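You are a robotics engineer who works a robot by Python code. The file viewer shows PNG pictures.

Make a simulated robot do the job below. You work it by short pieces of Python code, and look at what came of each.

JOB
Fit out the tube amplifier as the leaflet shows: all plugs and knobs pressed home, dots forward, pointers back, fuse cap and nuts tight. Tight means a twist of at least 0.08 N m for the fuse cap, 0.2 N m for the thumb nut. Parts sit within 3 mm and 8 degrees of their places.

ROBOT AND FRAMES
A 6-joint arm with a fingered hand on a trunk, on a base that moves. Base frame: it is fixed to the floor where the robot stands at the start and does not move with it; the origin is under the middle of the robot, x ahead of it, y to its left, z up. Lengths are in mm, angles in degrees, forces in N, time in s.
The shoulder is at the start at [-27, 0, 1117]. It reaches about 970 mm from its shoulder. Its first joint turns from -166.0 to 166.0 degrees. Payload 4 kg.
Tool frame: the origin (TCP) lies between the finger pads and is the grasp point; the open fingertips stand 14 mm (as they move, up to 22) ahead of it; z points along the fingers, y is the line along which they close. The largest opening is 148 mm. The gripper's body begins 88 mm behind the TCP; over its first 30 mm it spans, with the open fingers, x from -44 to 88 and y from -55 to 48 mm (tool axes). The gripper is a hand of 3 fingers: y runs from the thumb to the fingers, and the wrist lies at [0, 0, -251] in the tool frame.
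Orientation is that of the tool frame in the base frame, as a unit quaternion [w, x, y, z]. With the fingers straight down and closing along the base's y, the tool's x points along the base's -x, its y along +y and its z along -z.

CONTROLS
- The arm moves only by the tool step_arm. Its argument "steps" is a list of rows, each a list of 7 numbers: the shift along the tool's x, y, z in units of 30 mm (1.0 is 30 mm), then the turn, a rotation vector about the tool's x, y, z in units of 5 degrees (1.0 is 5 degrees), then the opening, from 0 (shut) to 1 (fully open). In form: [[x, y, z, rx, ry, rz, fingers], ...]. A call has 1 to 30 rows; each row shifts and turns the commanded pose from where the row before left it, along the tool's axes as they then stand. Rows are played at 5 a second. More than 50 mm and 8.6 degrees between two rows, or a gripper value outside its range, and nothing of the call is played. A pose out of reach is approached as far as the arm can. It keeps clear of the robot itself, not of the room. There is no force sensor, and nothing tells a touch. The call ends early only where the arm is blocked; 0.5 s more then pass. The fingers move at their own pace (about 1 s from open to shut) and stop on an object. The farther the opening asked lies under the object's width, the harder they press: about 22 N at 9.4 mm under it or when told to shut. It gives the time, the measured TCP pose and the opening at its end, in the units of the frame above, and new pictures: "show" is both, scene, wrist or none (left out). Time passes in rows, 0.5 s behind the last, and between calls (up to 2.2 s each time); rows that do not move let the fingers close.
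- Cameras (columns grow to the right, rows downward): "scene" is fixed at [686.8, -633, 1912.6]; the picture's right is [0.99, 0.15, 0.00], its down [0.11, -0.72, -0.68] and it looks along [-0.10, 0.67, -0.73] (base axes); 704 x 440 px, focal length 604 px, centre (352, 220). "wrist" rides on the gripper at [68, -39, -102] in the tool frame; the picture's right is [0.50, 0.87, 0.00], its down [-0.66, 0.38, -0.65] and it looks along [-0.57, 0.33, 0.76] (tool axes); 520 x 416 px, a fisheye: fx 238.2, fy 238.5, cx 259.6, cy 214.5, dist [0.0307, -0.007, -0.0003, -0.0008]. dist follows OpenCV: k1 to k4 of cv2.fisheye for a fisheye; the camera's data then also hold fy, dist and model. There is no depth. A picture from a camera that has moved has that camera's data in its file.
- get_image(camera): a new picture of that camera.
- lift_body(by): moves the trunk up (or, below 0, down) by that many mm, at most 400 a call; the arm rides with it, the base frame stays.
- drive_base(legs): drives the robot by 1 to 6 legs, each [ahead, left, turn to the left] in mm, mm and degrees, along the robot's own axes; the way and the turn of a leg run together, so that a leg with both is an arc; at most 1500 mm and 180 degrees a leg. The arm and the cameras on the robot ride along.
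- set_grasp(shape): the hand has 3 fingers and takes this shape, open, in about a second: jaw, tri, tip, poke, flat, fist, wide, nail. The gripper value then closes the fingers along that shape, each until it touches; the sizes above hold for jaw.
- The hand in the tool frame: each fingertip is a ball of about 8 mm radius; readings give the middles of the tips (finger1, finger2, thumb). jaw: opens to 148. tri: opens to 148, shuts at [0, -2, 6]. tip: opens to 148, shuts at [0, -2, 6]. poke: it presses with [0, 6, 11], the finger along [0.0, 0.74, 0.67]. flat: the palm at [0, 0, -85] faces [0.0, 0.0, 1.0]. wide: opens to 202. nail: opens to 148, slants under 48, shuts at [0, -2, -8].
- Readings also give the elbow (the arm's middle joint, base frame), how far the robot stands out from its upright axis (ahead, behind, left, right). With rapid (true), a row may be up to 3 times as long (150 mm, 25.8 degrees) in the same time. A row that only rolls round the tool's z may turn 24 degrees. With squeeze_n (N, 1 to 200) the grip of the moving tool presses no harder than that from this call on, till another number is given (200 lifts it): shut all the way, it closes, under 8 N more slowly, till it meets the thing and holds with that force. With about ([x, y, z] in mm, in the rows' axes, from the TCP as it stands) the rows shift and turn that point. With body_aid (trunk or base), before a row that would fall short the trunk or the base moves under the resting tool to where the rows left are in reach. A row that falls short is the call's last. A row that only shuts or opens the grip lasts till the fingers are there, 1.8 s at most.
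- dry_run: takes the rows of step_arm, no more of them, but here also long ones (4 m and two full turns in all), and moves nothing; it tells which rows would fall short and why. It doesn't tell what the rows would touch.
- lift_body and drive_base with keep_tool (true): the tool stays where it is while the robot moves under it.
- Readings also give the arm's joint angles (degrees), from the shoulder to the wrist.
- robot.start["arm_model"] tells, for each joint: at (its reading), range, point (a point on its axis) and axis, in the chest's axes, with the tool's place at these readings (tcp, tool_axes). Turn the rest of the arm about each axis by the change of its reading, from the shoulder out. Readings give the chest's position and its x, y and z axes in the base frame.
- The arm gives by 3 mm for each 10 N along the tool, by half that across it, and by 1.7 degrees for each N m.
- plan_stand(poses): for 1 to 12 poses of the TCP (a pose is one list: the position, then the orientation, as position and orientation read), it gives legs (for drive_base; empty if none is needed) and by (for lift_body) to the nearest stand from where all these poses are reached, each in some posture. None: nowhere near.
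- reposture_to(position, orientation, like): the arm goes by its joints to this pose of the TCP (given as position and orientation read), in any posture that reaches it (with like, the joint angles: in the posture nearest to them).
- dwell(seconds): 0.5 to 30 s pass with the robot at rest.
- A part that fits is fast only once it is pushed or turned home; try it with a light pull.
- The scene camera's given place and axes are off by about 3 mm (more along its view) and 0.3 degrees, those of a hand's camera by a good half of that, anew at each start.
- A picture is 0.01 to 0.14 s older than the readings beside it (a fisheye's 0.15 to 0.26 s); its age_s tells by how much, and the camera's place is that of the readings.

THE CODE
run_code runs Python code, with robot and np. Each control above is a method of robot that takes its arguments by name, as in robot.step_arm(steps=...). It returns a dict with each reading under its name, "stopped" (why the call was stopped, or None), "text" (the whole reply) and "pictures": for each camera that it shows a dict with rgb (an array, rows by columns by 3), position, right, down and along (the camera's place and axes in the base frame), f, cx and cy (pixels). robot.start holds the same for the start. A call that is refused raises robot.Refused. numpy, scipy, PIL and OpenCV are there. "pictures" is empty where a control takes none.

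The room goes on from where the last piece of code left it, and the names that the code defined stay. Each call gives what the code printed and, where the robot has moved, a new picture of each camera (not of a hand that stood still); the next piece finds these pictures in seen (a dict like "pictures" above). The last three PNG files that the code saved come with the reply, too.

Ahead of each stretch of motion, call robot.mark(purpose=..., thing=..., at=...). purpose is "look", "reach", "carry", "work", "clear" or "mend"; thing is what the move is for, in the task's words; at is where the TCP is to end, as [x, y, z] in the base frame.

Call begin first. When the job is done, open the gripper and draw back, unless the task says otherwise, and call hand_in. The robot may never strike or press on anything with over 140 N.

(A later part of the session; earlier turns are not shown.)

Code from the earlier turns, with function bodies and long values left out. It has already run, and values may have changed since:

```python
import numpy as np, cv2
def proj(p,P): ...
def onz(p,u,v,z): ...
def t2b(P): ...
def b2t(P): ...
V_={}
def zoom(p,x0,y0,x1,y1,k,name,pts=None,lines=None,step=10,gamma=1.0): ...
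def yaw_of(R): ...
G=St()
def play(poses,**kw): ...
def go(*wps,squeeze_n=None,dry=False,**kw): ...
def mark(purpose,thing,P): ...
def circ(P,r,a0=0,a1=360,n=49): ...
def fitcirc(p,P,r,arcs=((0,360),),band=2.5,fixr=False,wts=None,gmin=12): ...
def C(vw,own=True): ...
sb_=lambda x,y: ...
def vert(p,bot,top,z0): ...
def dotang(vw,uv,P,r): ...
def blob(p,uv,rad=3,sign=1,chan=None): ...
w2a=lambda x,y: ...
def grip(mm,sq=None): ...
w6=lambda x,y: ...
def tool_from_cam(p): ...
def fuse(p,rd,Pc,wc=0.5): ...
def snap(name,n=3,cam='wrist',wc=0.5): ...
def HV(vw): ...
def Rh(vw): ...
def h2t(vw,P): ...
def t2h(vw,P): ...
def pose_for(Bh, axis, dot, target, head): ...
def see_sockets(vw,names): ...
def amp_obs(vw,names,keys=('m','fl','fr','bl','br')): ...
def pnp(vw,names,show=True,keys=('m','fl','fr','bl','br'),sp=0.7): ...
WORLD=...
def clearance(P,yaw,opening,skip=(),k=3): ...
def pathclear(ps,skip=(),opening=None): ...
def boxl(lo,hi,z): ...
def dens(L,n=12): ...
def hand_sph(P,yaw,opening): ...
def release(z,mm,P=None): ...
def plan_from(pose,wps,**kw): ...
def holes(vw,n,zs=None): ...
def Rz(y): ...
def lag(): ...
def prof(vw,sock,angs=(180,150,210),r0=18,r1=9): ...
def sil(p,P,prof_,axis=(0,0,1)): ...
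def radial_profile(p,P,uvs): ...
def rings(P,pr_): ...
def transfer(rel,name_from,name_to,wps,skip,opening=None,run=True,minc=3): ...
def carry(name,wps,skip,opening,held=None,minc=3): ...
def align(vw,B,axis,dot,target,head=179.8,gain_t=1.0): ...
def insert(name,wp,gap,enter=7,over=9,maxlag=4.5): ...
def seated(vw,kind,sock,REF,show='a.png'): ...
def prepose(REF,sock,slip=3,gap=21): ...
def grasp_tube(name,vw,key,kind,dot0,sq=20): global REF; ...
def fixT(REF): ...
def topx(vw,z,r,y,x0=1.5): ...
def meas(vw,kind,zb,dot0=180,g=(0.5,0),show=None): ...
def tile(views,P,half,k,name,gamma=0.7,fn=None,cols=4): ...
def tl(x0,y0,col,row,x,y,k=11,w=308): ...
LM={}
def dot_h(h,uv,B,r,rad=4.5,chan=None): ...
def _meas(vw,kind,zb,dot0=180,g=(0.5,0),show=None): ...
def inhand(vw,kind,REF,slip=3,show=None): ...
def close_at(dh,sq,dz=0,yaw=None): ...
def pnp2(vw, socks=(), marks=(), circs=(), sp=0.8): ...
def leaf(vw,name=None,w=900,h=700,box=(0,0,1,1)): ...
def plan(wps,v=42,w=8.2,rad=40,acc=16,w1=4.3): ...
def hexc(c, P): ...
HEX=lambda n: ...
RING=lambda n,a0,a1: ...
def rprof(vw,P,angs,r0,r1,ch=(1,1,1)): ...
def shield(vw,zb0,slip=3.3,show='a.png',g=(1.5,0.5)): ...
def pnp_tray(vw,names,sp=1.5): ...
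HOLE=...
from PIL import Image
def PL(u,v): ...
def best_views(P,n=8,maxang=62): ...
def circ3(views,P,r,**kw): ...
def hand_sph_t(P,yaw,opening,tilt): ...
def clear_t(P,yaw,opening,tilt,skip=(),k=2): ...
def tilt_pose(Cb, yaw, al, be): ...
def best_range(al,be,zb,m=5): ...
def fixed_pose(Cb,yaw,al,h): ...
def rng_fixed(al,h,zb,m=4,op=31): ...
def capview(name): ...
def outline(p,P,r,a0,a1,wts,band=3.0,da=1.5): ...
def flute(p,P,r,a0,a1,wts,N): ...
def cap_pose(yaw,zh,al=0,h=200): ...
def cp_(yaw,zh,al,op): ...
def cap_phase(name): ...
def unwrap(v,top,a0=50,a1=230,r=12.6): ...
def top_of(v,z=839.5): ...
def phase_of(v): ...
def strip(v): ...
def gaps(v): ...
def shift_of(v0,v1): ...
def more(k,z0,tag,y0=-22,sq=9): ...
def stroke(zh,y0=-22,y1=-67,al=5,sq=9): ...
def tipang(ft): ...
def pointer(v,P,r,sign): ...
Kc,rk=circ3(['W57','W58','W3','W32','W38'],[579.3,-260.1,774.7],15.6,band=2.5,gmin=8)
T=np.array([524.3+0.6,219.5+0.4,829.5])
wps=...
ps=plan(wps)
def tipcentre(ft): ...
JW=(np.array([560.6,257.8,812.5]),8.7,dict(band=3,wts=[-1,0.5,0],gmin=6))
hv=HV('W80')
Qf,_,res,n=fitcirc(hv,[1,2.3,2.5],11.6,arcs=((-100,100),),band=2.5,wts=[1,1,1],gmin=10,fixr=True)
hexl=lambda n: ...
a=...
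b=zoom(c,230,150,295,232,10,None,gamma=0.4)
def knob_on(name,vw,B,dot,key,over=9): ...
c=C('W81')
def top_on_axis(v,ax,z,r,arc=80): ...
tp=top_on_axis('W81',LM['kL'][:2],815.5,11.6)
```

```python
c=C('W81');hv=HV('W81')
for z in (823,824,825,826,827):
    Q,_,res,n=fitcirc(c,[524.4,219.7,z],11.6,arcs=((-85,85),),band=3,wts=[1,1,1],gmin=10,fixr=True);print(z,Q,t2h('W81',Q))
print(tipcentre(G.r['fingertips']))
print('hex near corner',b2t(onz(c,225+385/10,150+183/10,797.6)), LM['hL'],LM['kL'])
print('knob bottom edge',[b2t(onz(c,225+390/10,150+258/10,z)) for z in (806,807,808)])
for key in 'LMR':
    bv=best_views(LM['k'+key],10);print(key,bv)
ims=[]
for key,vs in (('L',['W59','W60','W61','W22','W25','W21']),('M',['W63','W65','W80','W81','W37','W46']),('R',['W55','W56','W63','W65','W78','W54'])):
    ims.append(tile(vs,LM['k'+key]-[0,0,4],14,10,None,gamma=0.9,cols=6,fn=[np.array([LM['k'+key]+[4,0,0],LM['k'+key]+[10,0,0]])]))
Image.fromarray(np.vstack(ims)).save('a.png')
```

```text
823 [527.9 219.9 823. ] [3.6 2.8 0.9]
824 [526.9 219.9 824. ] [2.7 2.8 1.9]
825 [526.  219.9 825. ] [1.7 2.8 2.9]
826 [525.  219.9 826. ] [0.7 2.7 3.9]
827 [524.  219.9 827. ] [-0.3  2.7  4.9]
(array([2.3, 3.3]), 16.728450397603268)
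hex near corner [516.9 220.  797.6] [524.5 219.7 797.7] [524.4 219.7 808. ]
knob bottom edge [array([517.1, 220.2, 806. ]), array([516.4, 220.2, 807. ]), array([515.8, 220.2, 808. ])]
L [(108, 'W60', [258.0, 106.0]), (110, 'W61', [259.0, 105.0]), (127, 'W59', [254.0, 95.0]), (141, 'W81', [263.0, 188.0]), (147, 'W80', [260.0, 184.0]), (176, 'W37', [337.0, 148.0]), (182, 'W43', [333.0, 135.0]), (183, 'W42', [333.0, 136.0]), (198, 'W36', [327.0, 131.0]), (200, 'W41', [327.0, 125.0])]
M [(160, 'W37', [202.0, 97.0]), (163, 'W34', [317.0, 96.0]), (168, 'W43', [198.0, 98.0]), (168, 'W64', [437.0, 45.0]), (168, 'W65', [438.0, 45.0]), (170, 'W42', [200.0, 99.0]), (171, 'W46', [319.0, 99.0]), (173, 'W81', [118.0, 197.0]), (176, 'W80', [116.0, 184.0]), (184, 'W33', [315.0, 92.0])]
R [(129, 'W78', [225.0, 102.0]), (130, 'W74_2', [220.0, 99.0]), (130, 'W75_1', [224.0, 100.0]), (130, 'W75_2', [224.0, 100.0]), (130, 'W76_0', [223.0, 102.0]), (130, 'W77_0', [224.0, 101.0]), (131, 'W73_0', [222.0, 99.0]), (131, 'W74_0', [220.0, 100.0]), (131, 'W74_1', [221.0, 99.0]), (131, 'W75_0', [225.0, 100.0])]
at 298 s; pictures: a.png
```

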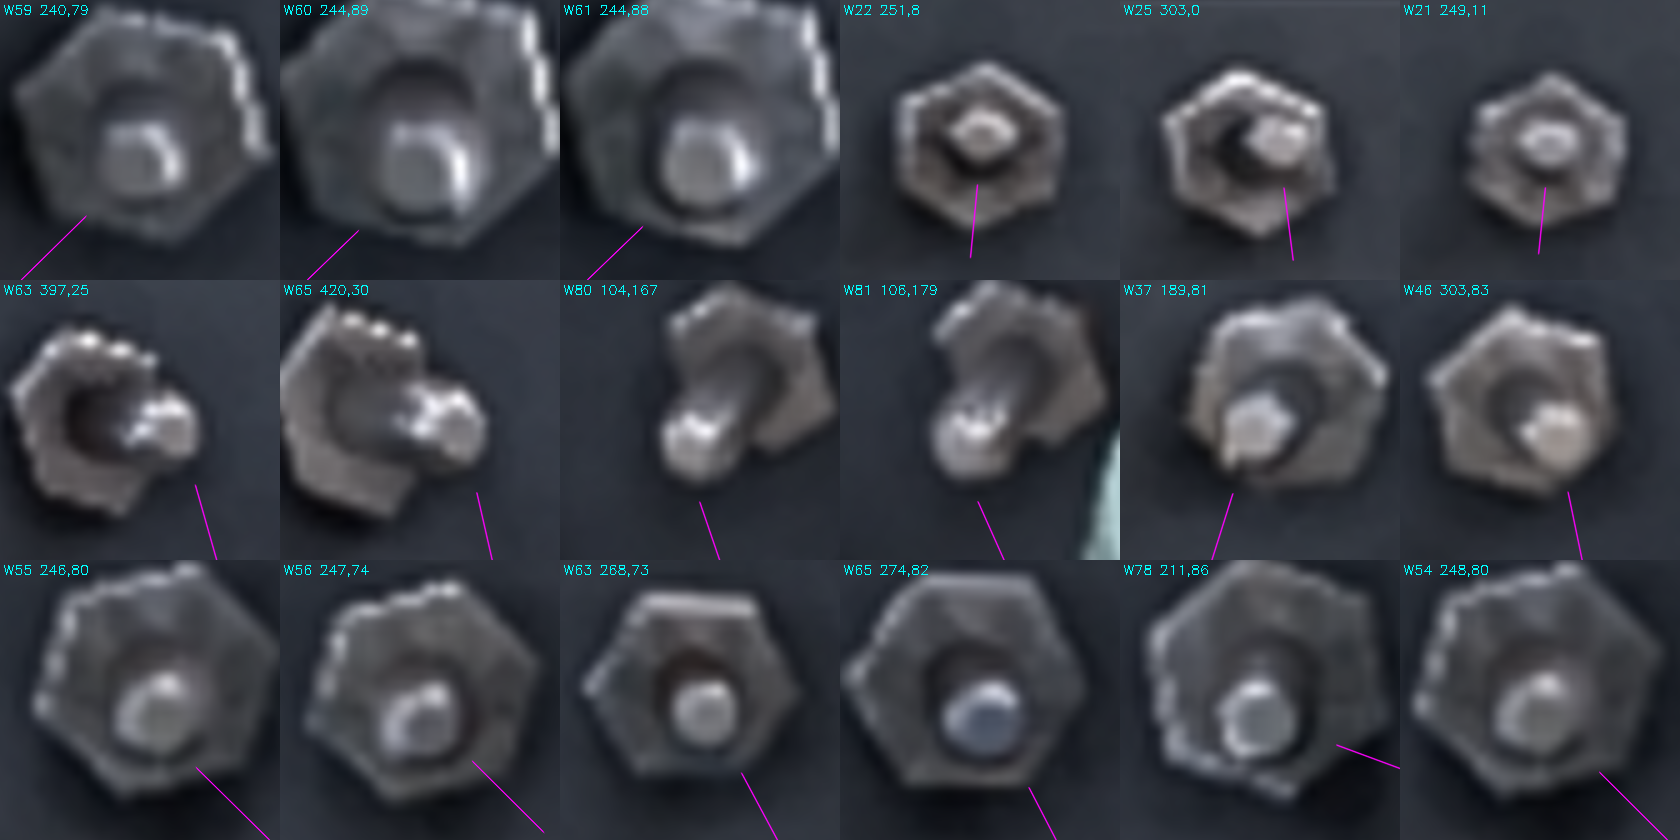

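```python
P1=G.P+[-2.3,-0.2,4.5]
mark('mend','black knob',P1)
play([(G.P+[0,0,4.5],G.yaw,G.tilt,0),(P1,G.yaw,G.tilt,0),(P1,G.yaw,G.tilt,0),(P1,G.yaw,G.tilt,0)])
w=snap('W82',wc=0.5);print(G.r['fingertips'],tipcentre(G.r['fingertips']))
pnp2('W82',circs=[HEX('hM'),HEX('hR'),JW],sp=1.2)
c=C('W82')
for z in (825,826,827):
    Q,_,res,n=fitcirc(c,[524.4,219.7,z],11.6,arcs=((-85,85),),band=3,wts=[1,1,1],gmin=10,fixr=True);print(z,Q,t2h('W82',Q))
Q,_,res,n=fitcirc(c,[524.4,219.7,826],11.6,arcs=((-85,85),),band=3,wts=[1,1,1],gmin=10,fixr=True)
a=zoom(c,230,155,295,235,10,None,gamma=0.45,lines=[hexl('hL'),circ(Q,11.6),circ([524.4,219.7,808.2],10.7)])
b=zoom(c,230,155,295,235,10,None,gamma=0.4);Image.fromarray(np.hstack([a,b])).save('a.png')
```

```text
t 299.2 cmd [522.2 217.9 824.8] -1.4 | meas [522.7 216.4 824.6] -1.12 tilt [-0.13, -0.19] | err [ 0.5 -1.5 -0.2] w 19.5 J [-45.2, 38.3, 0.0, 107.1, -12.1, 29.3, -3.6] 
W82 meas-cmd [ 0.  -2.3  0.4]
[[15.5, 9.5, 5.2], [-16.3, 10.1, 5.7], [-0.3, -12.7, 4.4]] (array([2.5, 3.4]), 16.8705662690075)
pnp W82 res px [0.3, 0.29, 0.08] hand [521.3 216.4 822.3] -cmd [-0.9 -1.5 -2.5]
825 [522.7 219.2 825. ] [1.4 2.9 2.8]
826 [521.8 219.3 826. ] [0.4 3.  3.8]
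827 [520.8 219.2 827. ] [-0.5  2.8  4.8]
at 299 s; pictures: scene, wrist, a.png
```

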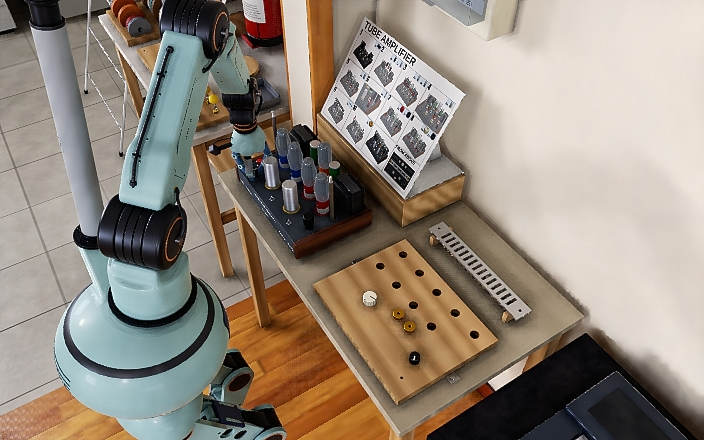

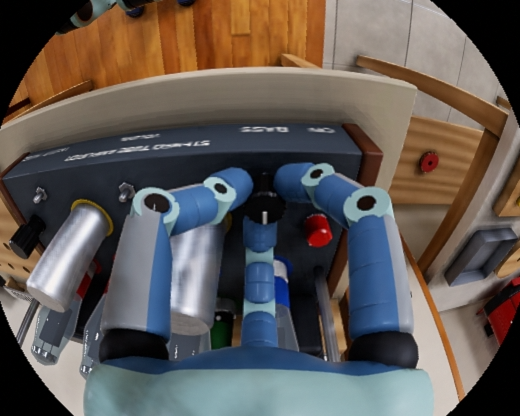

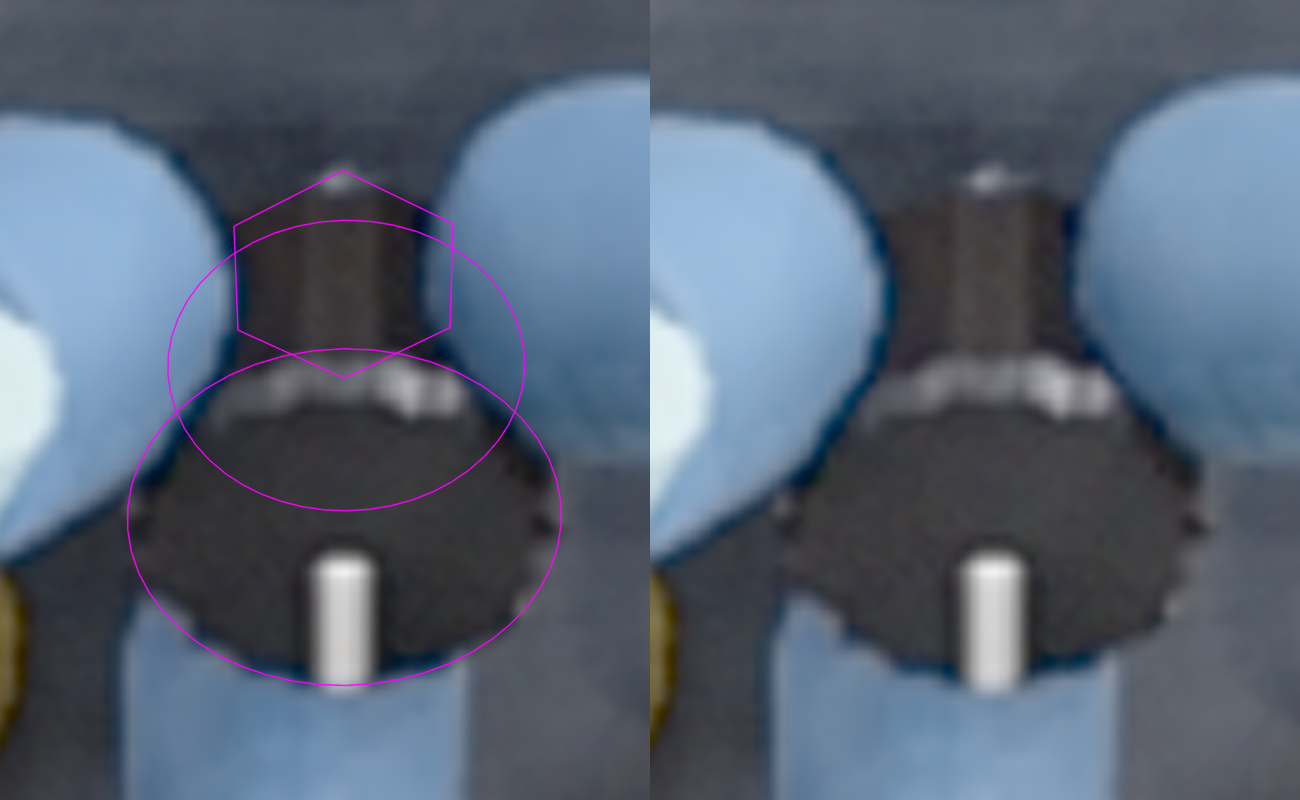

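```python
P1=G.P+[0.9,0.3,-1]
mark('work','black knob',[*P1[:2],809])
go(dict(P=P1,v=3,rad=0.5),dict(z=819,v=3))
L=lag();print('lag',L)
if L[2]<3.0: go(dict(z=807,v=5))
w=snap('W83',wc=0);print(G.r['fingertips'])
pnp2('W83',circs=[HEX('hM'),HEX('hR'),JW],sp=1.2)
c=C('W83');zt=Rh('W83')[1][2]+3
tp=top_on_axis('W83',LM['kL'][:2],zt,11.6);print('top',tp,pointer('W83',tp,11.6,1))
zoom(c,225,150,300,235,10,'a.png',gamma=0.45,lines=[circ(tp,11.6),circ(tp-[0,0,17.8],10.7)])
```

```text
t 300.1 cmd [523.1 218.2 819. ] -1.4 | meas [522.9 215.5 818.4] -1.12 tilt [-0.13, -0.19] | err [-0.2 -2.7 -0.6] w 19.5 J [-45.1, 39.2, 0.0, 106.7, -12.3, 28.8, -3.6] 
lag [ 0.2 -3.  -0. ]
t 301.1 cmd [523.1 218.2 807. ] -1.4 | meas [523.5 216.9 813.1] -1.12 tilt [0.05, -0.32] | err [ 0.4 -1.4  6.1] w 19.8 J [-45.0, 39.9, 0.0, 106.7, -12.6, 28.0, -3.3] 
W83 meas-cmd [-0.1 -2.2  7.1]
[[15.5, 9.5, 5.2], [-14.8, 8.9, 3.9], [-0.3, -12.7, 4.4]]
pnp W83 res px [0.2, 0.27, 0.06] hand [522.6 216.7 811. ] -cmd [-0.5 -1.6  4. ]
top [524.4 219.5 814.6] {'axis': -0.3, 'cen': 1.3, 'rc': 6.1, 'len': 8.6, 'at': [530.6, 219.6]}
at 301 s; pictures: scene, wrist, a.png
```

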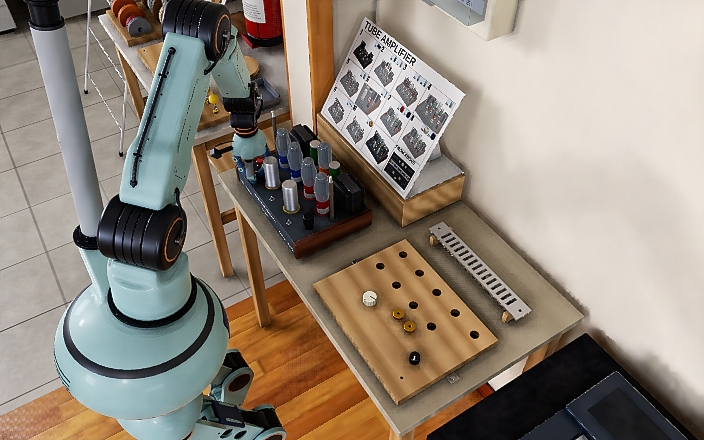

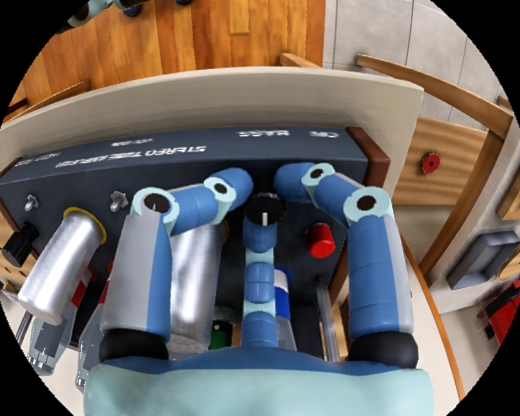

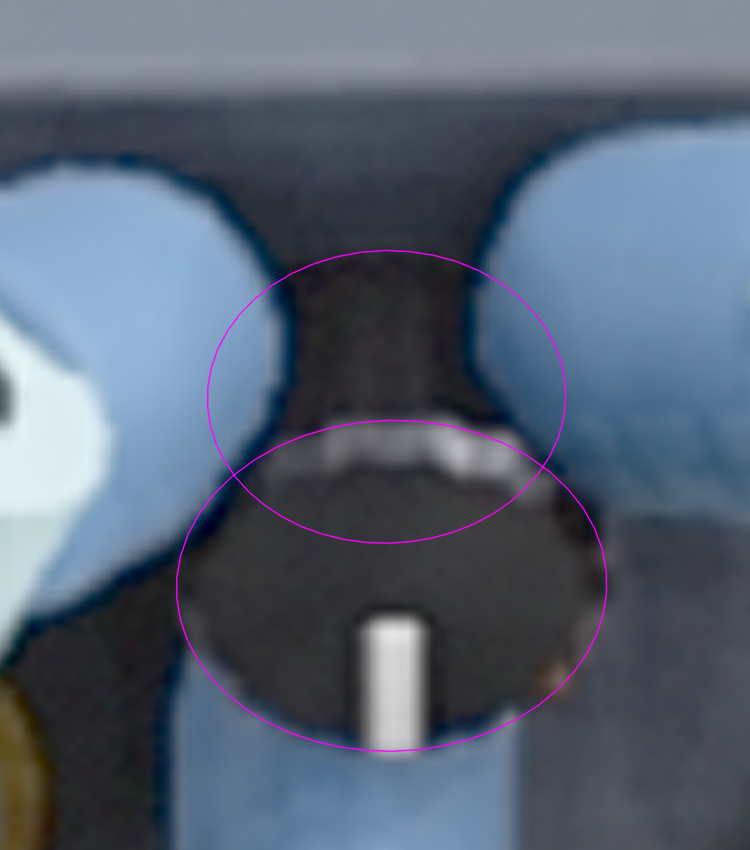

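```python
WORLD['kLp']=('bk',np.array([524.4,219.6,796.]))
mark('work','black knob',[*G.P[:2],804]);go(dict(z=804,v=6))
rel=[(np.r_[G.P[:2],813],G.yaw,G.tilt,0.0)]+release(814,32)[:1]
tgt=np.array([579.7-1.6-0.8,-259.9+1.6-0.3,778])
wps=[dict(P=[523,219,885],rad=18),dict(P=[507,170,905],rad=30),dict(P=[512,0,905],yaw=-22,rad=60),dict(P=[540,-130,888],yaw=-48,open=48,rad=60),dict(P=[*tgt[:2],850],yaw=-69,rad=35),dict(P=[*tgt[:2],808],v=22),dict(P=tgt,v=10)]
ps=plan_from(rel[-1],wps)
for p in ps: print(np.round(p[0]),round(p[1]),round(p[3]*148),clearance(p[0],p[1],p[3]*148,('tray','cream','kLp'),1))
ps=transfer(rel,'black knob','cream knob',wps,('tray','cream','kLp'),minc=7)
w=snap('W84');c=C('W84')
print({k:np.round(proj(c,t2b(v))).tolist() for k,v in HOLE.items()})
```

```text
t 301.5 cmd [523.1 218.2 804. ] -1.4 | meas [523.6 217.  812.7] -1.00 tilt [0.14, -0.39] | err [ 0.5 -1.2  8.7] w 19.8 J [-45.0, 40.0, 0.0, 106.6, -12.6, 27.9, -3.3] 
[523. 218. 828.] -1 32 [(15.0, 'blueA')]
[523. 219. 857.] -1 32 [(16.3, 'shA')]
[518. 205. 891.] -1 32 [(9.3, 'shA')]
[509. 167. 903.] -2 32 [(12.8, 'shA')]
[508. 127. 905.] -7 32 [(34.8, 'shA')]
[509.  91. 905.] -11 32 [(16.6, 'shB')]
[510.  58. 905.] -15 32 [(16.3, 'shB')]
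[512.  28. 904.] -19 33 [(32.0, 'shB')]
[515.   0. 903.] -23 34 [(40.7, 'shB')]
[518. -26. 901.] -28 36 [(45.9, 'postR')]
[523. -52. 898.] -32 38 [(53.7, 'capP')]
[529. -77. 895.] -37 41 [(53.5, 'capP')]
[ 534. -102.  891.] -42 44 [(60.7, 'capP')]
[ 541. -129.  886.] -47 46 [(63.0, 'postR')]
[ 548. -156.  880.] -52 47 [(75.7, 'postR')]
[ 556. -184.  872.] -57 48 [(97.2, 'postR')]
[ 564. -214.  863.] -62 48 [(109.8, 'nutA')]
[ 574. -246.  851.] -67 48 [(80.2, 'nutA')]
[ 577. -259.  829.] -69 48 [(54.2, 'nutA')]
[ 577. -259.  810.] -69 48 [(39.8, 'nutA')]
[ 577. -259.  797.] -69 48 [(31.2, 'nutA')]
[ 577. -259.  787.] -69 48 [(24.9, 'nutA')]
[ 577. -259.  778.] -69 48 [(18.3, 'nutA')]
23 rows, clearance (5.5, 'shA', [515.0, 192.0, 895.0])
NOT RUN
W84 meas-cmd [-0.  -2.1  9.7]
{'f0': [19.0, 255.0], 'f1': [2.0, 252.0], 'f2': [-12.0, 250.0], 'f3': [-23.0, 248.0], 'f4': [-32.0, 246.0], 'b0': [41.0, 280.0], 'b1': [22.0, 276.0], 'b2': [7.0, 272.0], 'b3': [-6.0, 268.0], 'b4': [-16.0, 265.0]}
at 302 s; pictures: scene, wrist
```

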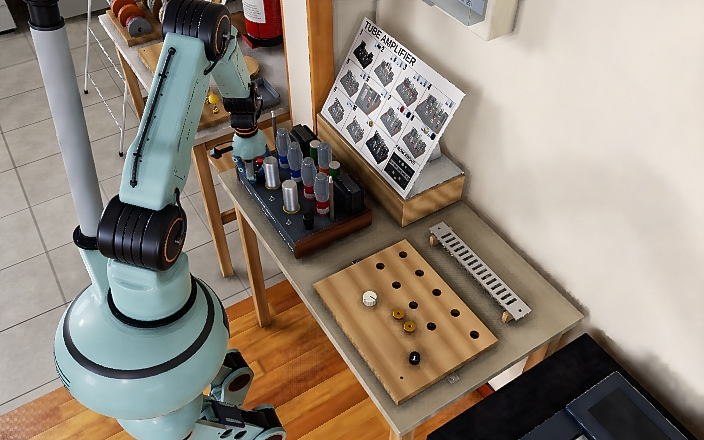

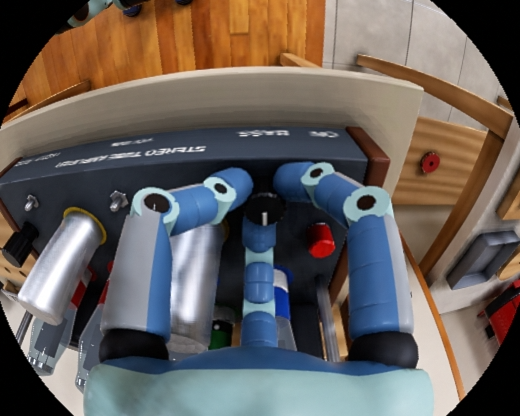

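```python
wps=[dict(P=[522,219,897],rad=20),dict(P=[506,170,910],rad=30),dict(P=[512,0,908],yaw=-22,rad=60),dict(P=[540,-130,888],yaw=-48,open=48,rad=60),dict(P=[*tgt[:2],850],yaw=-69,rad=35),dict(P=[*tgt[:2],808],v=22),dict(P=tgt,v=10)]
transfer(rel,'black knob','cream knob',wps,('tray','cream','kLp'),minc=7)
w=snap('W84');c=C('W84')
print({k:np.round(proj(c,t2b(v))).tolist() for k,v in HOLE.items()})
```

```text
23 rows, clearance (12.6, 'shA', [516.0, 199.0, 900.0])
t 302.9 cmd [523.1 218.2 814. ] -1.4 | meas [523.4 217.6 814.2] -1.00 tilt [0.09, -0.07] | err [ 0.3 -0.6  0.2] w 33.4 J [-45.1, 39.7, 0.0, 106.6, -12.5, 28.3, -3.4] 
t 307.9 cmd [ 577.3 -258.6  778. ] -69.0 | meas [ 579.7 -259.2  778.2] -68.90 tilt [-0.03, -0.25] | err [ 2.4 -0.6  0.2] w 47.2 J [17.4, 37.8, 0.0, 119.4, 9.4, 15.2, -17.6] 
W84 meas-cmd [ 1.9 -1.   0.2]
{'f0': [422.0, 136.0], 'f1': [364.0, 214.0], 'f2': [317.0, 268.0], 'f3': [284.0, 303.0], 'f4': [261.0, 326.0], 'b0': [470.0, 176.0], 'b1': [419.0, 235.0], 'b2': [372.0, 279.0], 'b3': [335.0, 310.0], 'b4': [306.0, 331.0]}
at 308 s; pictures: scene, wrist
```

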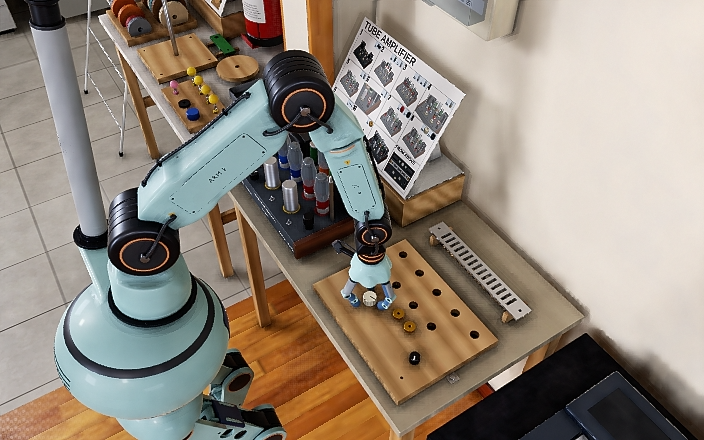

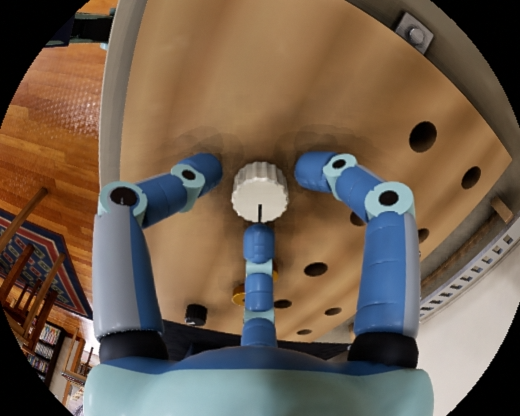

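```python
pnp_tray('W84',['f0','b0','f2','b3','f3'])
c=C('W84')
Qt,rr,res,n=fitcirc(c,Kc,15.5,arcs=((-165,30),),band=3,wts=[-1,-1,-1],gmin=10);print(Qt,rr,t2h('W84',Qt),t2h('W84',Kc))
Qb,rb_,res,n=fitcirc(c,[*Kc[:2],757.4],15.5,arcs=((45,180),),band=3,wts=[-1,-1,-1],gmin=10,fixr=True);print(Qb,t2h('W84',Qb))
print(pointer('W84',Kc,15.5,-1))
Kb,rb=circ3(['W44','W84','W48'],[575.9,-440.8,775.2],11.6,band=2.0,gmin=6,fixr=True)
a=zoom(c,215,150,305,235,9,None,gamma=1.2,lines=[circ(Kc,15.5),circ([*Kc[:2],757.4],15.5)])
b=zoom(c,170,290,225,341.7,14.8,None,gamma=0.6,lines=[circ([575.9,-440.8,775.2],11.6),circ([575.9,-440.8,757.4],11.6)])
Image.fromarray(np.hstack([a[:765],b[:765]])).save('a.png')
```

```text
pnp W84 res px [0.13, 0.13, 0.18, 0.24, 0.21] hand [ 579.2 -259.5  776.8] -cmd [ 1.9 -0.9 -1.2]
[ 579.3 -259.2  775.8] 15.341584547058313 [-0.3  0.2 -0.9] [ 0.5  0.3 -0.9]
[ 579.7 -259.9  757.4] [  0.4   0.3 -19.4]
{'axis': -70.1, 'cen': -68.5, 'rc': 7.6, 'len': 12.9, 'at': [582.4, -267.0]}
centre [ 575.2 -440.4  775.1] r [11.6 11.6 11.6] res [0.7, 0.6, 0.9]
at 308 s; pictures: a.png
```

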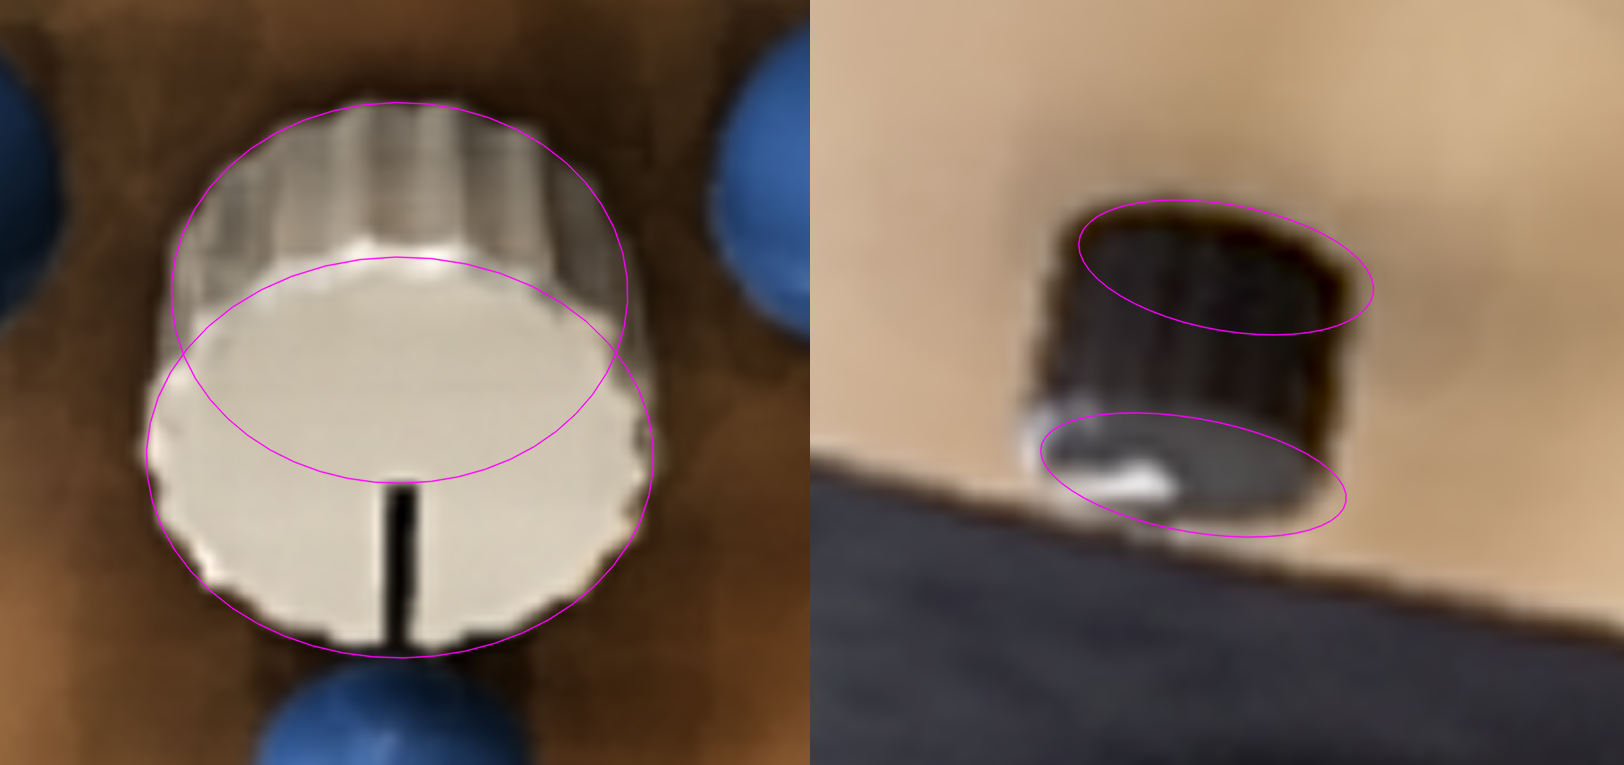

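```python
mark('reach','cream knob',G.P+[0,0,-1.2])
close_at((0.2,-0.4),18,dz=-1.2)
assert 25<G.r['width']<34
WORLD.pop('cream',None)
T=np.array([527.4+0.3,121.2+0.2,828])
wps=[dict(z=815,rad=25),dict(P=[530,-100,895],yaw=-35,rad=70),dict(P=[512,50,908],yaw=-6,rad=40),dict(P=[523,121.4,905],yaw=1,rad=22),dict(P=[*T[:2],858],v=20,rad=15),dict(P=T,v=10)]
ps=plan(wps)
for p in ps: print(np.round(p[0]),round(p[1]),clearance(p[0],p[1],30,('tray',),2))
def carry2(name,wps,skip,opening,held,minc=5):
    global plan
    _p=plan
    def pl(w,**k):
        q=_p(w,**k);return q+[q[-1]]
    plan=pl
    try: carry(name,wps,skip,opening,held,minc)
    finally: plan=_p
carry2('cream knob',wps,('tray',),30,held=(16,18),minc=6)
w=snap('W85');c=C('W85')
zoom(c,205,120,315,235,7,'a.png',gamma=0.8,lines=[circ(LM['kM'],3),hexl('hM')])
```

```text
t 309.4 cmd [ 577.  -258.9  776.8] -69.0 | meas [ 580.  -260.4  776.3] -68.90 tilt [-0.03, -0.25] | err [ 3.  -1.5 -0.5] w 28.9 J [17.5, 37.9, 0.0, 119.3, 9.4, 15.1, -17.7] 
tips [[19.3, 11.2, 4.6], [-17.9, 10.1, 6.8], [0.4, -21.3, 5.3]]
[ 577. -259.  790.] -69 [(33.0, 'nutA'), (65.7, 'nutB')]
[ 575. -251.  816.] -67 [(56.8, 'nutA'), (86.5, 'nutB')]
[ 565. -219.  835.] -61 [(94.1, 'nutA'), (124.8, 'nutB')]
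[ 556. -189.  850.] -54 [(107.9, 'postR'), (116.9, 'capP')]
[ 548. -160.  865.] -48 [(86.9, 'postR'), (94.9, 'capP')]
[ 541. -134.  877.] -42 [(74.2, 'postR'), (77.8, 'capP')]
[ 534. -108.  886.] -37 [(66.5, 'capP'), (70.3, 'postR')]
[529. -83. 893.] -32 [(57.2, 'capP'), (66.7, 'postR')]
[525. -57. 898.] -27 [(54.9, 'capP'), (59.0, 'postR')]
[522. -32. 901.] -22 [(42.8, 'postR'), (54.1, 'capP')]
[519.  -5. 903.] -17 [(39.5, 'postR'), (45.1, 'shB')]
[516.  22. 905.] -11 [(34.5, 'shB'), (43.3, 'redB')]
[515.  52. 907.] -7 [(17.6, 'shB'), (25.7, 'yelA')]
[518.  86. 906.] -2 [(15.9, 'shB'), (22.6, 'yelA')]
[523. 118. 897.] 1 [(26.9, 'shB'), (32.8, 'shA')]
[526. 121. 877.] 1 [(25.0, 'shA'), (25.4, 'shB')]
[527. 121. 859.] 1 [(22.8, 'shB'), (23.8, 'shA')]
[528. 121. 847.] 1 [(22.4, 'shB'), (23.7, 'shA')]
[528. 121. 837.] 1 [(22.4, 'shB'), (23.6, 'blueB')]
[528. 121. 828.] 1 [(22.0, 'deck'), (22.4, 'shB')]
21 rows, clearance (15.6, 'shB', [517.0, 75.0, 907.0])
held clearance (np.float64(10.5), 'shB')
t 313.9 cmd [527.7 121.4 828. ] 1.0 | meas [528.9 120.3 826.9] 0.96 tilt [-0.07, -0.09] | err [ 1.2 -1.1 -1.1] w 28.1 J [-35.5, 32.5, 0.0, 118.8, -12.4, 22.7, -14.5] 
W85 meas-cmd [ 1.1 -1.8 -0.5]
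at 314 s; pictures: scene, wrist, a.png
```

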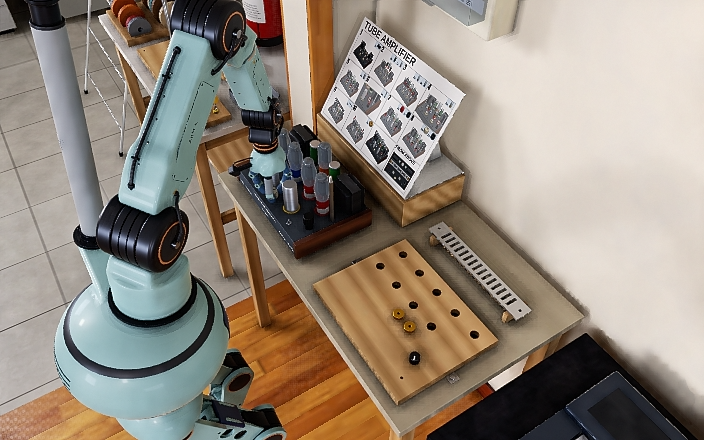

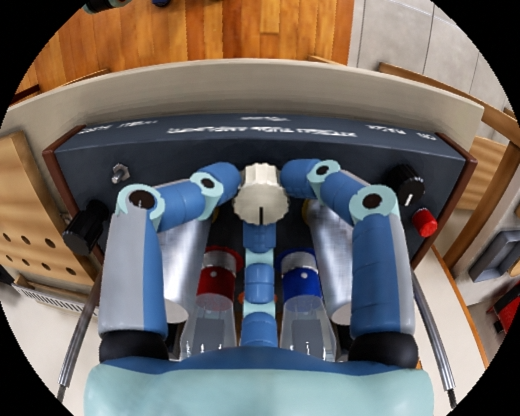

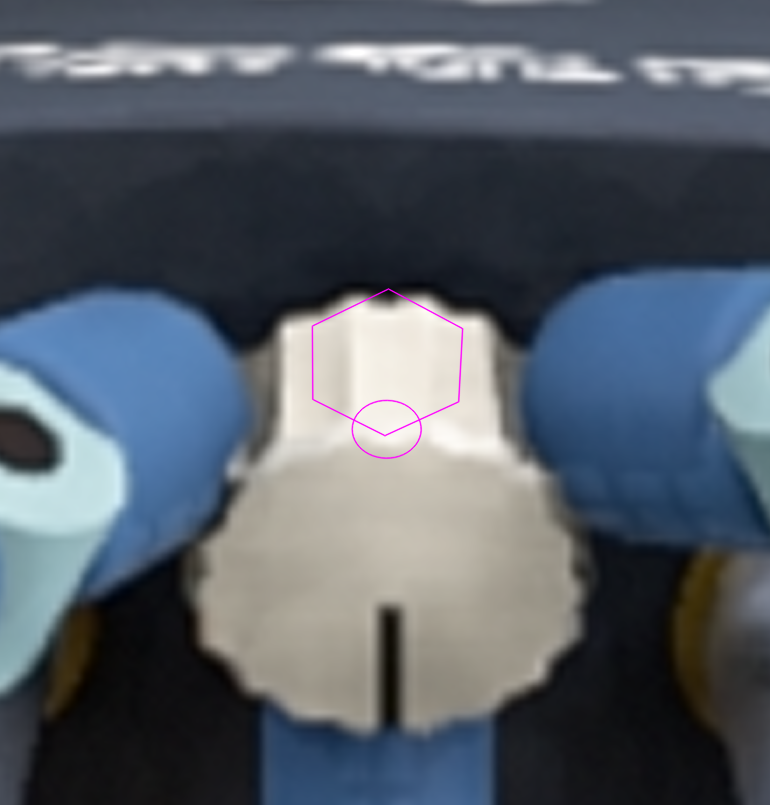

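```python
KL=(np.array([524.4,219.6,814.7]),11.6,dict(arcs=((-40,140),),band=3,gmin=8,fixr=True))
pnp2('W85',circs=[HEX('hR'),JW],sp=1.2)
c=C('W85');hv=HV('W85')
print(tipcentre(G.r['fingertips']),tipcentre(G.log[-2][2]['fingertips']))
for zt in (0,1,2,3):
    Qf,rr,res,n=fitcirc(hv,[0,0.8,zt],15.4,arcs=((-95,95),),band=3,wts=[-1,-1,-1],gmin=10)
    Qb,_,res,n=fitcirc(hv,[0,0.8,zt-17.8],15.5,arcs=((150,210),),band=3,wts=[-1,-1,-1],gmin=10,fixr=True)
    print(zt,Qf,round(rr,2),Qb,pointer(hv,Qf,15.4,-1))
hv0=HV('W84');o=t2h('W84',[579.7,-259.9,775.2]);print('ref tray: true',o)
Qf,rr,res,n=fitcirc(hv0,o,15.4,arcs=((-95,95),),band=3,wts=[-1,-1,-1],gmin=10);Qb,_,res,n=fitcirc(hv0,o-[0,0,17.8],15.5,arcs=((150,210),),band=3,wts=[-1,-1,-1],gmin=10,fixr=True);print(Qf,rr,Qb,pointer(hv0,Qf,15.4,-1))
print('shaft in hand',t2h('W85',LM['kM']),t2h('W85',LM['hM']))
a=zoom(c,55,150,145,260,6,None,gamma=0.6,lines=[hexl('hR'),circ(LM['kR'],2),circ([560.3,-15.2,835.8],12.7)]);b=zoom(c,370,150,460,260,6,None,gamma=0.6,lines=[circ(KL[0],11.6),circ(JW[0],8.7)])
Image.fromarray(np.hstack([a,b])).save('a.png')
```

```text
pnp W85 res px [0.0, 0.04] hand [528.4 119.7 825.6] -cmd [ 0.7 -1.7 -2.4]
(array([-0.3,  1.4]), 20.93087810343618) (array([-0.8,  0.6]), 21.398239235924756)
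0 [1.1 0.9 0. ] 15.17 [  0.7   1.4 -17.8] {'axis': 0.4, 'cen': 0.8, 'rc': 8.4, 'len': 12.1, 'at': [9.5, 1.0]}
1 [0.3 0.9 1. ] 15.08 [  0.1   1.3 -16.8] {'axis': 0.3, 'cen': 0.7, 'rc': 8.4, 'len': 12.0, 'at': [8.7, 1.0]}
2 [-0.4  0.9  2. ] 14.87 [ -0.4   1.3 -15.8] {'axis': 0.3, 'cen': 0.8, 'rc': 8.3, 'len': 12.1, 'at': [7.9, 1.0]}
3 [-1.3  0.9  3. ] 14.74 [ -1.    1.2 -14.8] {'axis': 0.3, 'cen': 0.7, 'rc': 8.3, 'len': 12.1, 'at': [7.1, 1.0]}
ref tray: true [ 0.5  0.3 -1.6]
[ 0.2  0.2 -1.6] 15.391172155784458 [  0.5   0.5 -19.4] {'axis': -1.7, 'cen': 0.8, 'rc': 8.0, 'len': 11.9, 'at': [8.2, 0.3]}
shaft in hand [ -1.    1.6 -17.9] [ -1.1   1.6 -28.9]
at 314 s; pictures: a.png
```

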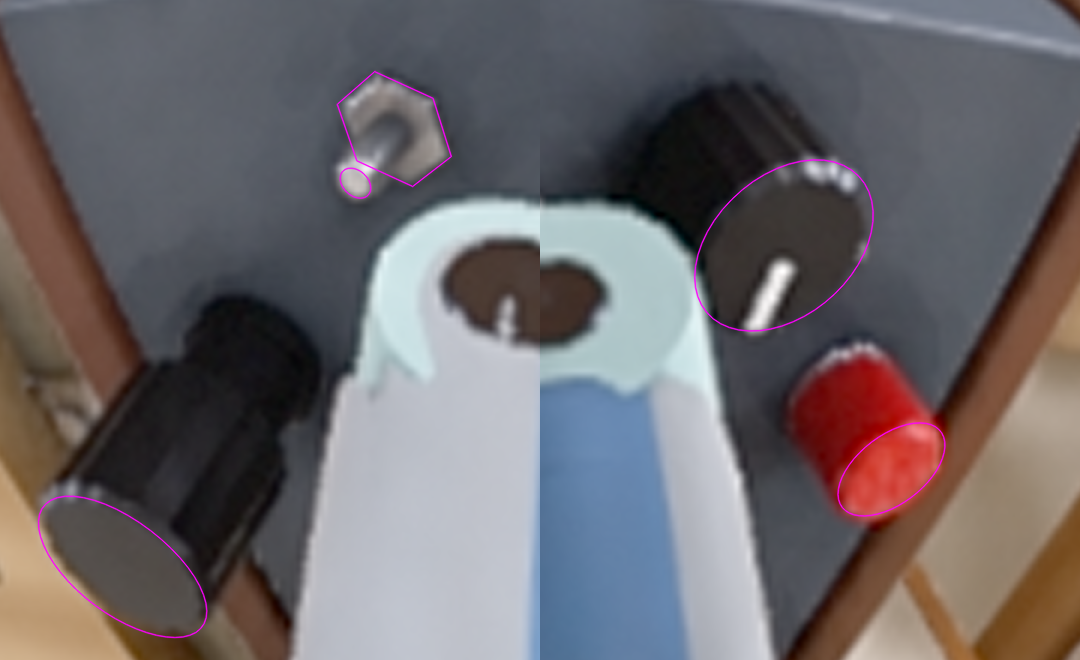

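```python
def knob_on(name,vw,B,dot,key,over=11):
    tg=np.r_[(LM['k'+key][:2]+LM['h'+key][:2])/2,796.9]
    wp,gap=align(vw,B,[0,0,1],dot,tg,head=-0.2)
    z0=G.P[2];mark('work',name,[*wp['P'][:2],z0-gap])
    go(dict(wp,P=wp['P']-[0,0,max(gap-13,0)],v=5,rad=0.3),dict(z=z0-gap+6,v=3.5),squeeze_n=22)
    L=lag();print('lag',L)
    if L[2]<2.6: go(dict(z=z0-gap-over,v=5));return True
    print('BLOCKED');return False
ok=knob_on('cream knob','W85',[-0.1,1.0,-16.3],0.4,'M')
w=snap('W86',wc=0);print(G.r['fingertips'])
pnp2('W86',circs=[HEX('hR'),JW],sp=1.2)
c=C('W86');zt=Rh('W86')[1][2]+3
tp=top_on_axis('W86',LM['kM'][:2],zt,15.2);print('top',tp,pointer('W86',tp,15.4,-1))
zoom(c,220,150,305,240,9,'a.png',gamma=0.9,lines=[circ(tp,15.3),circ(tp-[0,0,17.8],15.5)])
```

```text
align: shift [-1.   0.6] gap 12.4 turn -1.6 tilt [0.1 0.1]
t 315.2 cmd [526.7 122.  821.6] -0.6 | meas [527.2 120.2 822. ] -0.32 tilt [0.0, 0.0] | err [ 0.4 -1.7  0.4] w 28.7 J [-35.6, 33.1, 0.0, 118.9, -12.8, 21.9, -12.6] 
lag [ 0.4 -2.4  1.2]
t 316.3 cmd [526.7 122.  804.6] -0.6 | meas [528.  120.6 813. ] -0.55 tilt [0.19, -0.13] | err [ 1.3 -1.4  8.4] w 30.0 J [-35.4, 34.4, 0.0, 118.6, -13.3, 20.6, -12.1] 
W86 meas-cmd [ 0.9 -1.8  9.1]
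[[19.3, 11.2, 4.6], [-16.2, 10.3, 4.6], [0.4, -19.0, 3.8]]
pnp W86 res px [0.03, 0.06] hand [527.3 120.  811.7] -cmd [ 0.6 -2.   7.1]
top [527.4 121.  814.9] {'axis': -0.5, 'cen': 0.4, 'rc': 8.4, 'len': 12.3, 'at': [535.8, 121.1]}
at 316 s; pictures: scene, wrist, a.png
```

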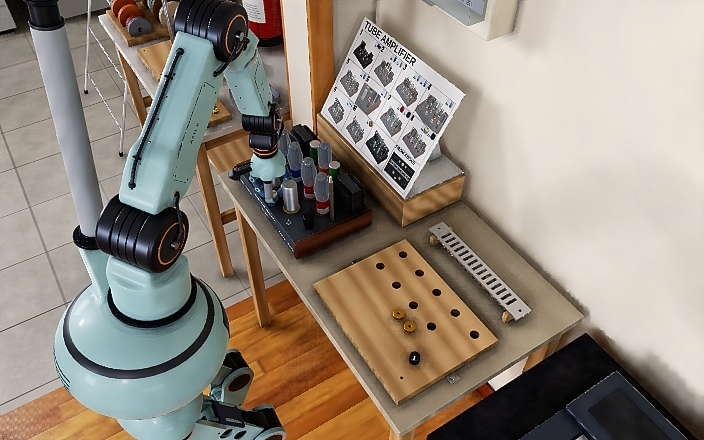

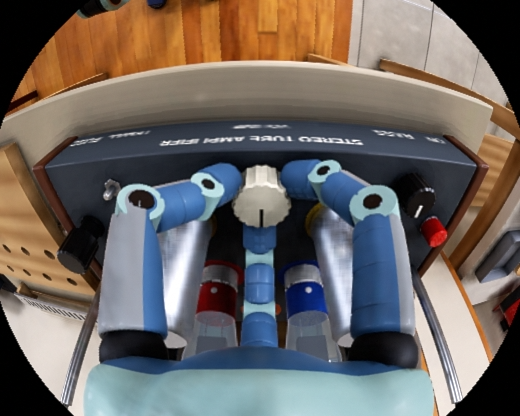

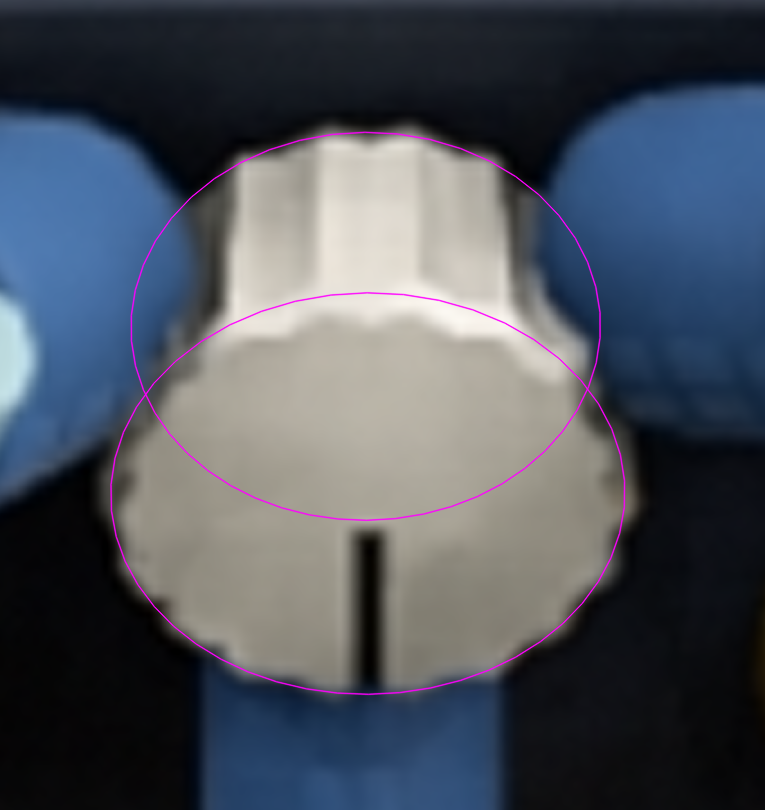

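```python
WORLD['kMp']=('cream',np.array([527.4,121.1,798.]));WORLD['bkB']=('bk',np.array([575.3,-440.5,757.]))
rel=[(np.r_[G.P[:2],814],G.yaw,G.tilt,0.0)]+release(815,40)[:1]
tgt=np.array([575.3-2.2,-440.5+1.0,778])+Rz(-137).apply([0,-0.9,0])
wps=[dict(P=[524,122,897],rad=20),dict(P=[508,75,910],yaw=-6,rad=30),dict(P=[515,-60,905],yaw=-45,rad=60),dict(P=[548,-270,880],yaw=-100,open=40,rad=60),dict(P=[*tgt[:2],850],yaw=-137,rad=35),dict(P=[*tgt[:2],808],v=22),dict(P=tgt,v=10)]
ps=plan_from(rel[-1],wps)
for p in ps: print(np.round(p[0]),round(p[1]),round(p[3]*148),clearance(p[0],p[1],p[3]*148,('tray','bkB','kMp'),1))
transfer(rel,'cream knob','black knob',wps,('tray','bkB','kMp'),minc=7)
w=snap('W87');c=C('W87')
print({k:np.round(proj(c,t2b(v))).tolist() for k,v in HOLE.items()})
```

```text
[526. 122. 829.] -1 40 [(21.6, 'blueB')]
[525. 122. 858.] -1 40 [(24.9, 'shA')]
[522. 115. 896.] -1 40 [(22.4, 'shB')]
[511.  78. 908.] -7 40 [(16.6, 'shB')]
[510.  46. 909.] -14 40 [(23.6, 'shB')]
[511.  18. 908.] -22 40 [(35.8, 'shB')]
[512. -10. 907.] -30 40 [(45.9, 'shB')]
[514. -36. 905.] -38 40 [(58.3, 'shB')]
[517. -62. 904.] -45 40 [(60.3, 'capP')]
[520. -87. 901.] -52 40 [(64.9, 'capP')]
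[ 523. -112.  899.] -59 40 [(65.3, 'postR')]
[ 527. -137.  896.] -65 40 [(74.5, 'postR')]
[ 531. -163.  893.] -72 40 [(93.3, 'postR')]
[ 535. -190.  889.] -79 40 [(112.9, 'postR')]
[ 540. -219.  886.] -87 40 [(119.2, 'postR')]
[ 545. -249.  882.] -94 40 [(119.7, 'nutA')]
[ 550. -281.  877.] -102 40 [(106.1, 'nutA')]
[ 555. -316.  872.] -110 40 [(88.8, 'nutA')]
[ 560. -352.  865.] -118 40 [(81.5, 'nutA')]
[ 565. -389.  859.] -126 40 [(74.5, 'nutB')]
[ 570. -424.  850.] -134 40 [(74.7, 'nutB')]
[ 572. -439.  829.] -137 40 [(59.8, 'nutB')]
[ 572. -439.  810.] -137 40 [(46.8, 'nutB')]
[ 572. -439.  797.] -137 40 [(39.8, 'nutB')]
[ 572. -439.  787.] -137 40 [(36.0, 'nutB')]
[ 572. -439.  778.] -137 40 [(32.8, 'nutB')]
26 rows, clearance (13.4, 'shB', [515.0, 90.0, 904.0])
t 317.8 cmd [526.7 122.  815. ] -0.6 | meas [528.9 119.6 816. ] -0.43 tilt [-0.07, -0.09] | err [ 2.2 -2.3  1. ] w 40.0 J [-35.5, 34.1, 0.0, 118.8, -13.3, 21.1, -12.2] 
t 323.5 cmd [ 572.5 -438.8  778. ] -137.0 | meas [ 576.6 -440.8  778.4] -136.59 tilt [0.05, 0.22] | err [ 4.1 -1.9  0.4] w 40.3 J [37.2, 45.0, 0.0, 102.0, 10.4, 27.3, 30.2] 
W87 meas-cmd [ 2.5 -2.3  0.7]
{'f0': [57.0, -107.0], 'f1': [112.0, -103.0], 'f2': [201.0, -69.0], 'f3': [310.0, 16.0], 'f4': [389.0, 116.0], 'b0': [135.0, -161.0], 'b1': [205.0, -164.0], 'b2': [304.0, -133.0], 'b3': [404.0, -50.0], 'b4': [467.0, 54.0]}
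at 323 s; pictures: scene, wrist
```

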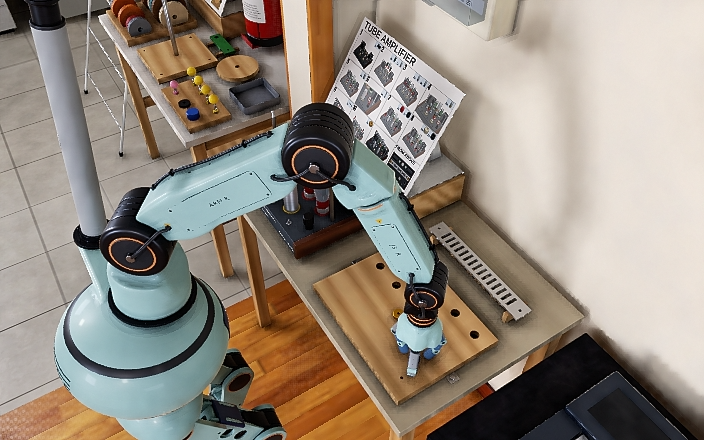

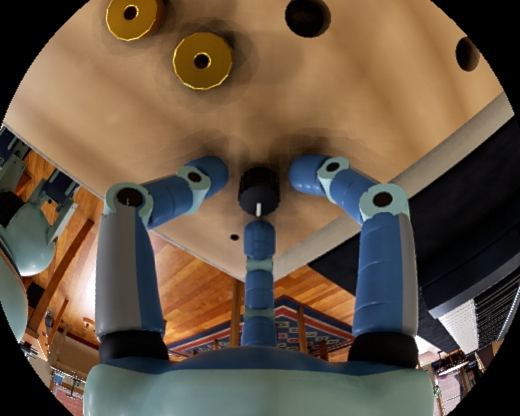

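```python
Na,rna=circ3(['W57','W58','W62'],[609.9,-332.1,772],3.2,band=2.5,gmin=8) if False else (None,None)
pnp2('W87',circs=[(HOLE['f3'],10.5,dict(band=4,wts=[1,1,1],arcs=((-250,-30),))),(HOLE['b4'],10.5,dict(band=4,wts=[1,1,1],arcs=((60,280),),fixr=True))],sp=1.2)
c=C('W87')
Qt,rr,res,n=fitcirc(c,[575.3,-440.5,775.2],11.6,arcs=((-230,-45),),band=4,wts=[1,1,1],gmin=10,fixr=True);print(Qt,t2h('W87',Qt))
Qb,rb_,res,n=fitcirc(c,[575.3,-440.5,757.4],10.9,arcs=((-20,105),),band=4,wts=[1,1,1],gmin=10,fixr=True);print(Qb,t2h('W87',Qb))
print(pointer('W87',Qt,11.6,1))
Nb,r1=circ3(['W57','W58','W87'],[610.6,-373.5,772],3.2,band=3,wts=[1,1,0],gmin=8)
Na,r1=circ3(['W57','W58','W87'],[609.9,-332.1,772],3.2,band=3,wts=[1,1,0],gmin=8)
a=zoom(c,215,150,305,235,8,None,gamma=0.5,lines=[circ(Qt,11.6),circ(Qb,10.9)])
b=zoom(c,95,0,245,106.3,6.4,None,gamma=0.8,lines=[circ(Na,3.2),circ(Nb,3.2),circ(Na,13.3),circ(Nb,13.3),circ([*Nb[:2],757.4],13.3)])
Image.fromarray(np.hstack([a[:680],b[:680]])).save('a.png')
```

```text
pnp W87 res px [0.06, 0.07] hand [ 574.9 -441.   776.2] -cmd [ 2.4 -2.2 -1.8]
[ 575.9 -439.9  775.2] [-1.5 -0.1 -1. ]
[ 575.7 -440.1  757.4] [ -1.2  -0.1 -18.8]
{'axis': -138.8, 'cen': -140.1, 'rc': 6.8, 'len': 7.9, 'at': [570.7, -444.3]}
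centre [ 611.1 -373.2  771.4] r [3.  3.  3.2] res [0.0, 0.0, 0.0]
centre [ 610.2 -332.   771.2] r [3.1 3.1 3.2] res [0.1, 0.1, 0.1]
at 323 s; pictures: a.png
```

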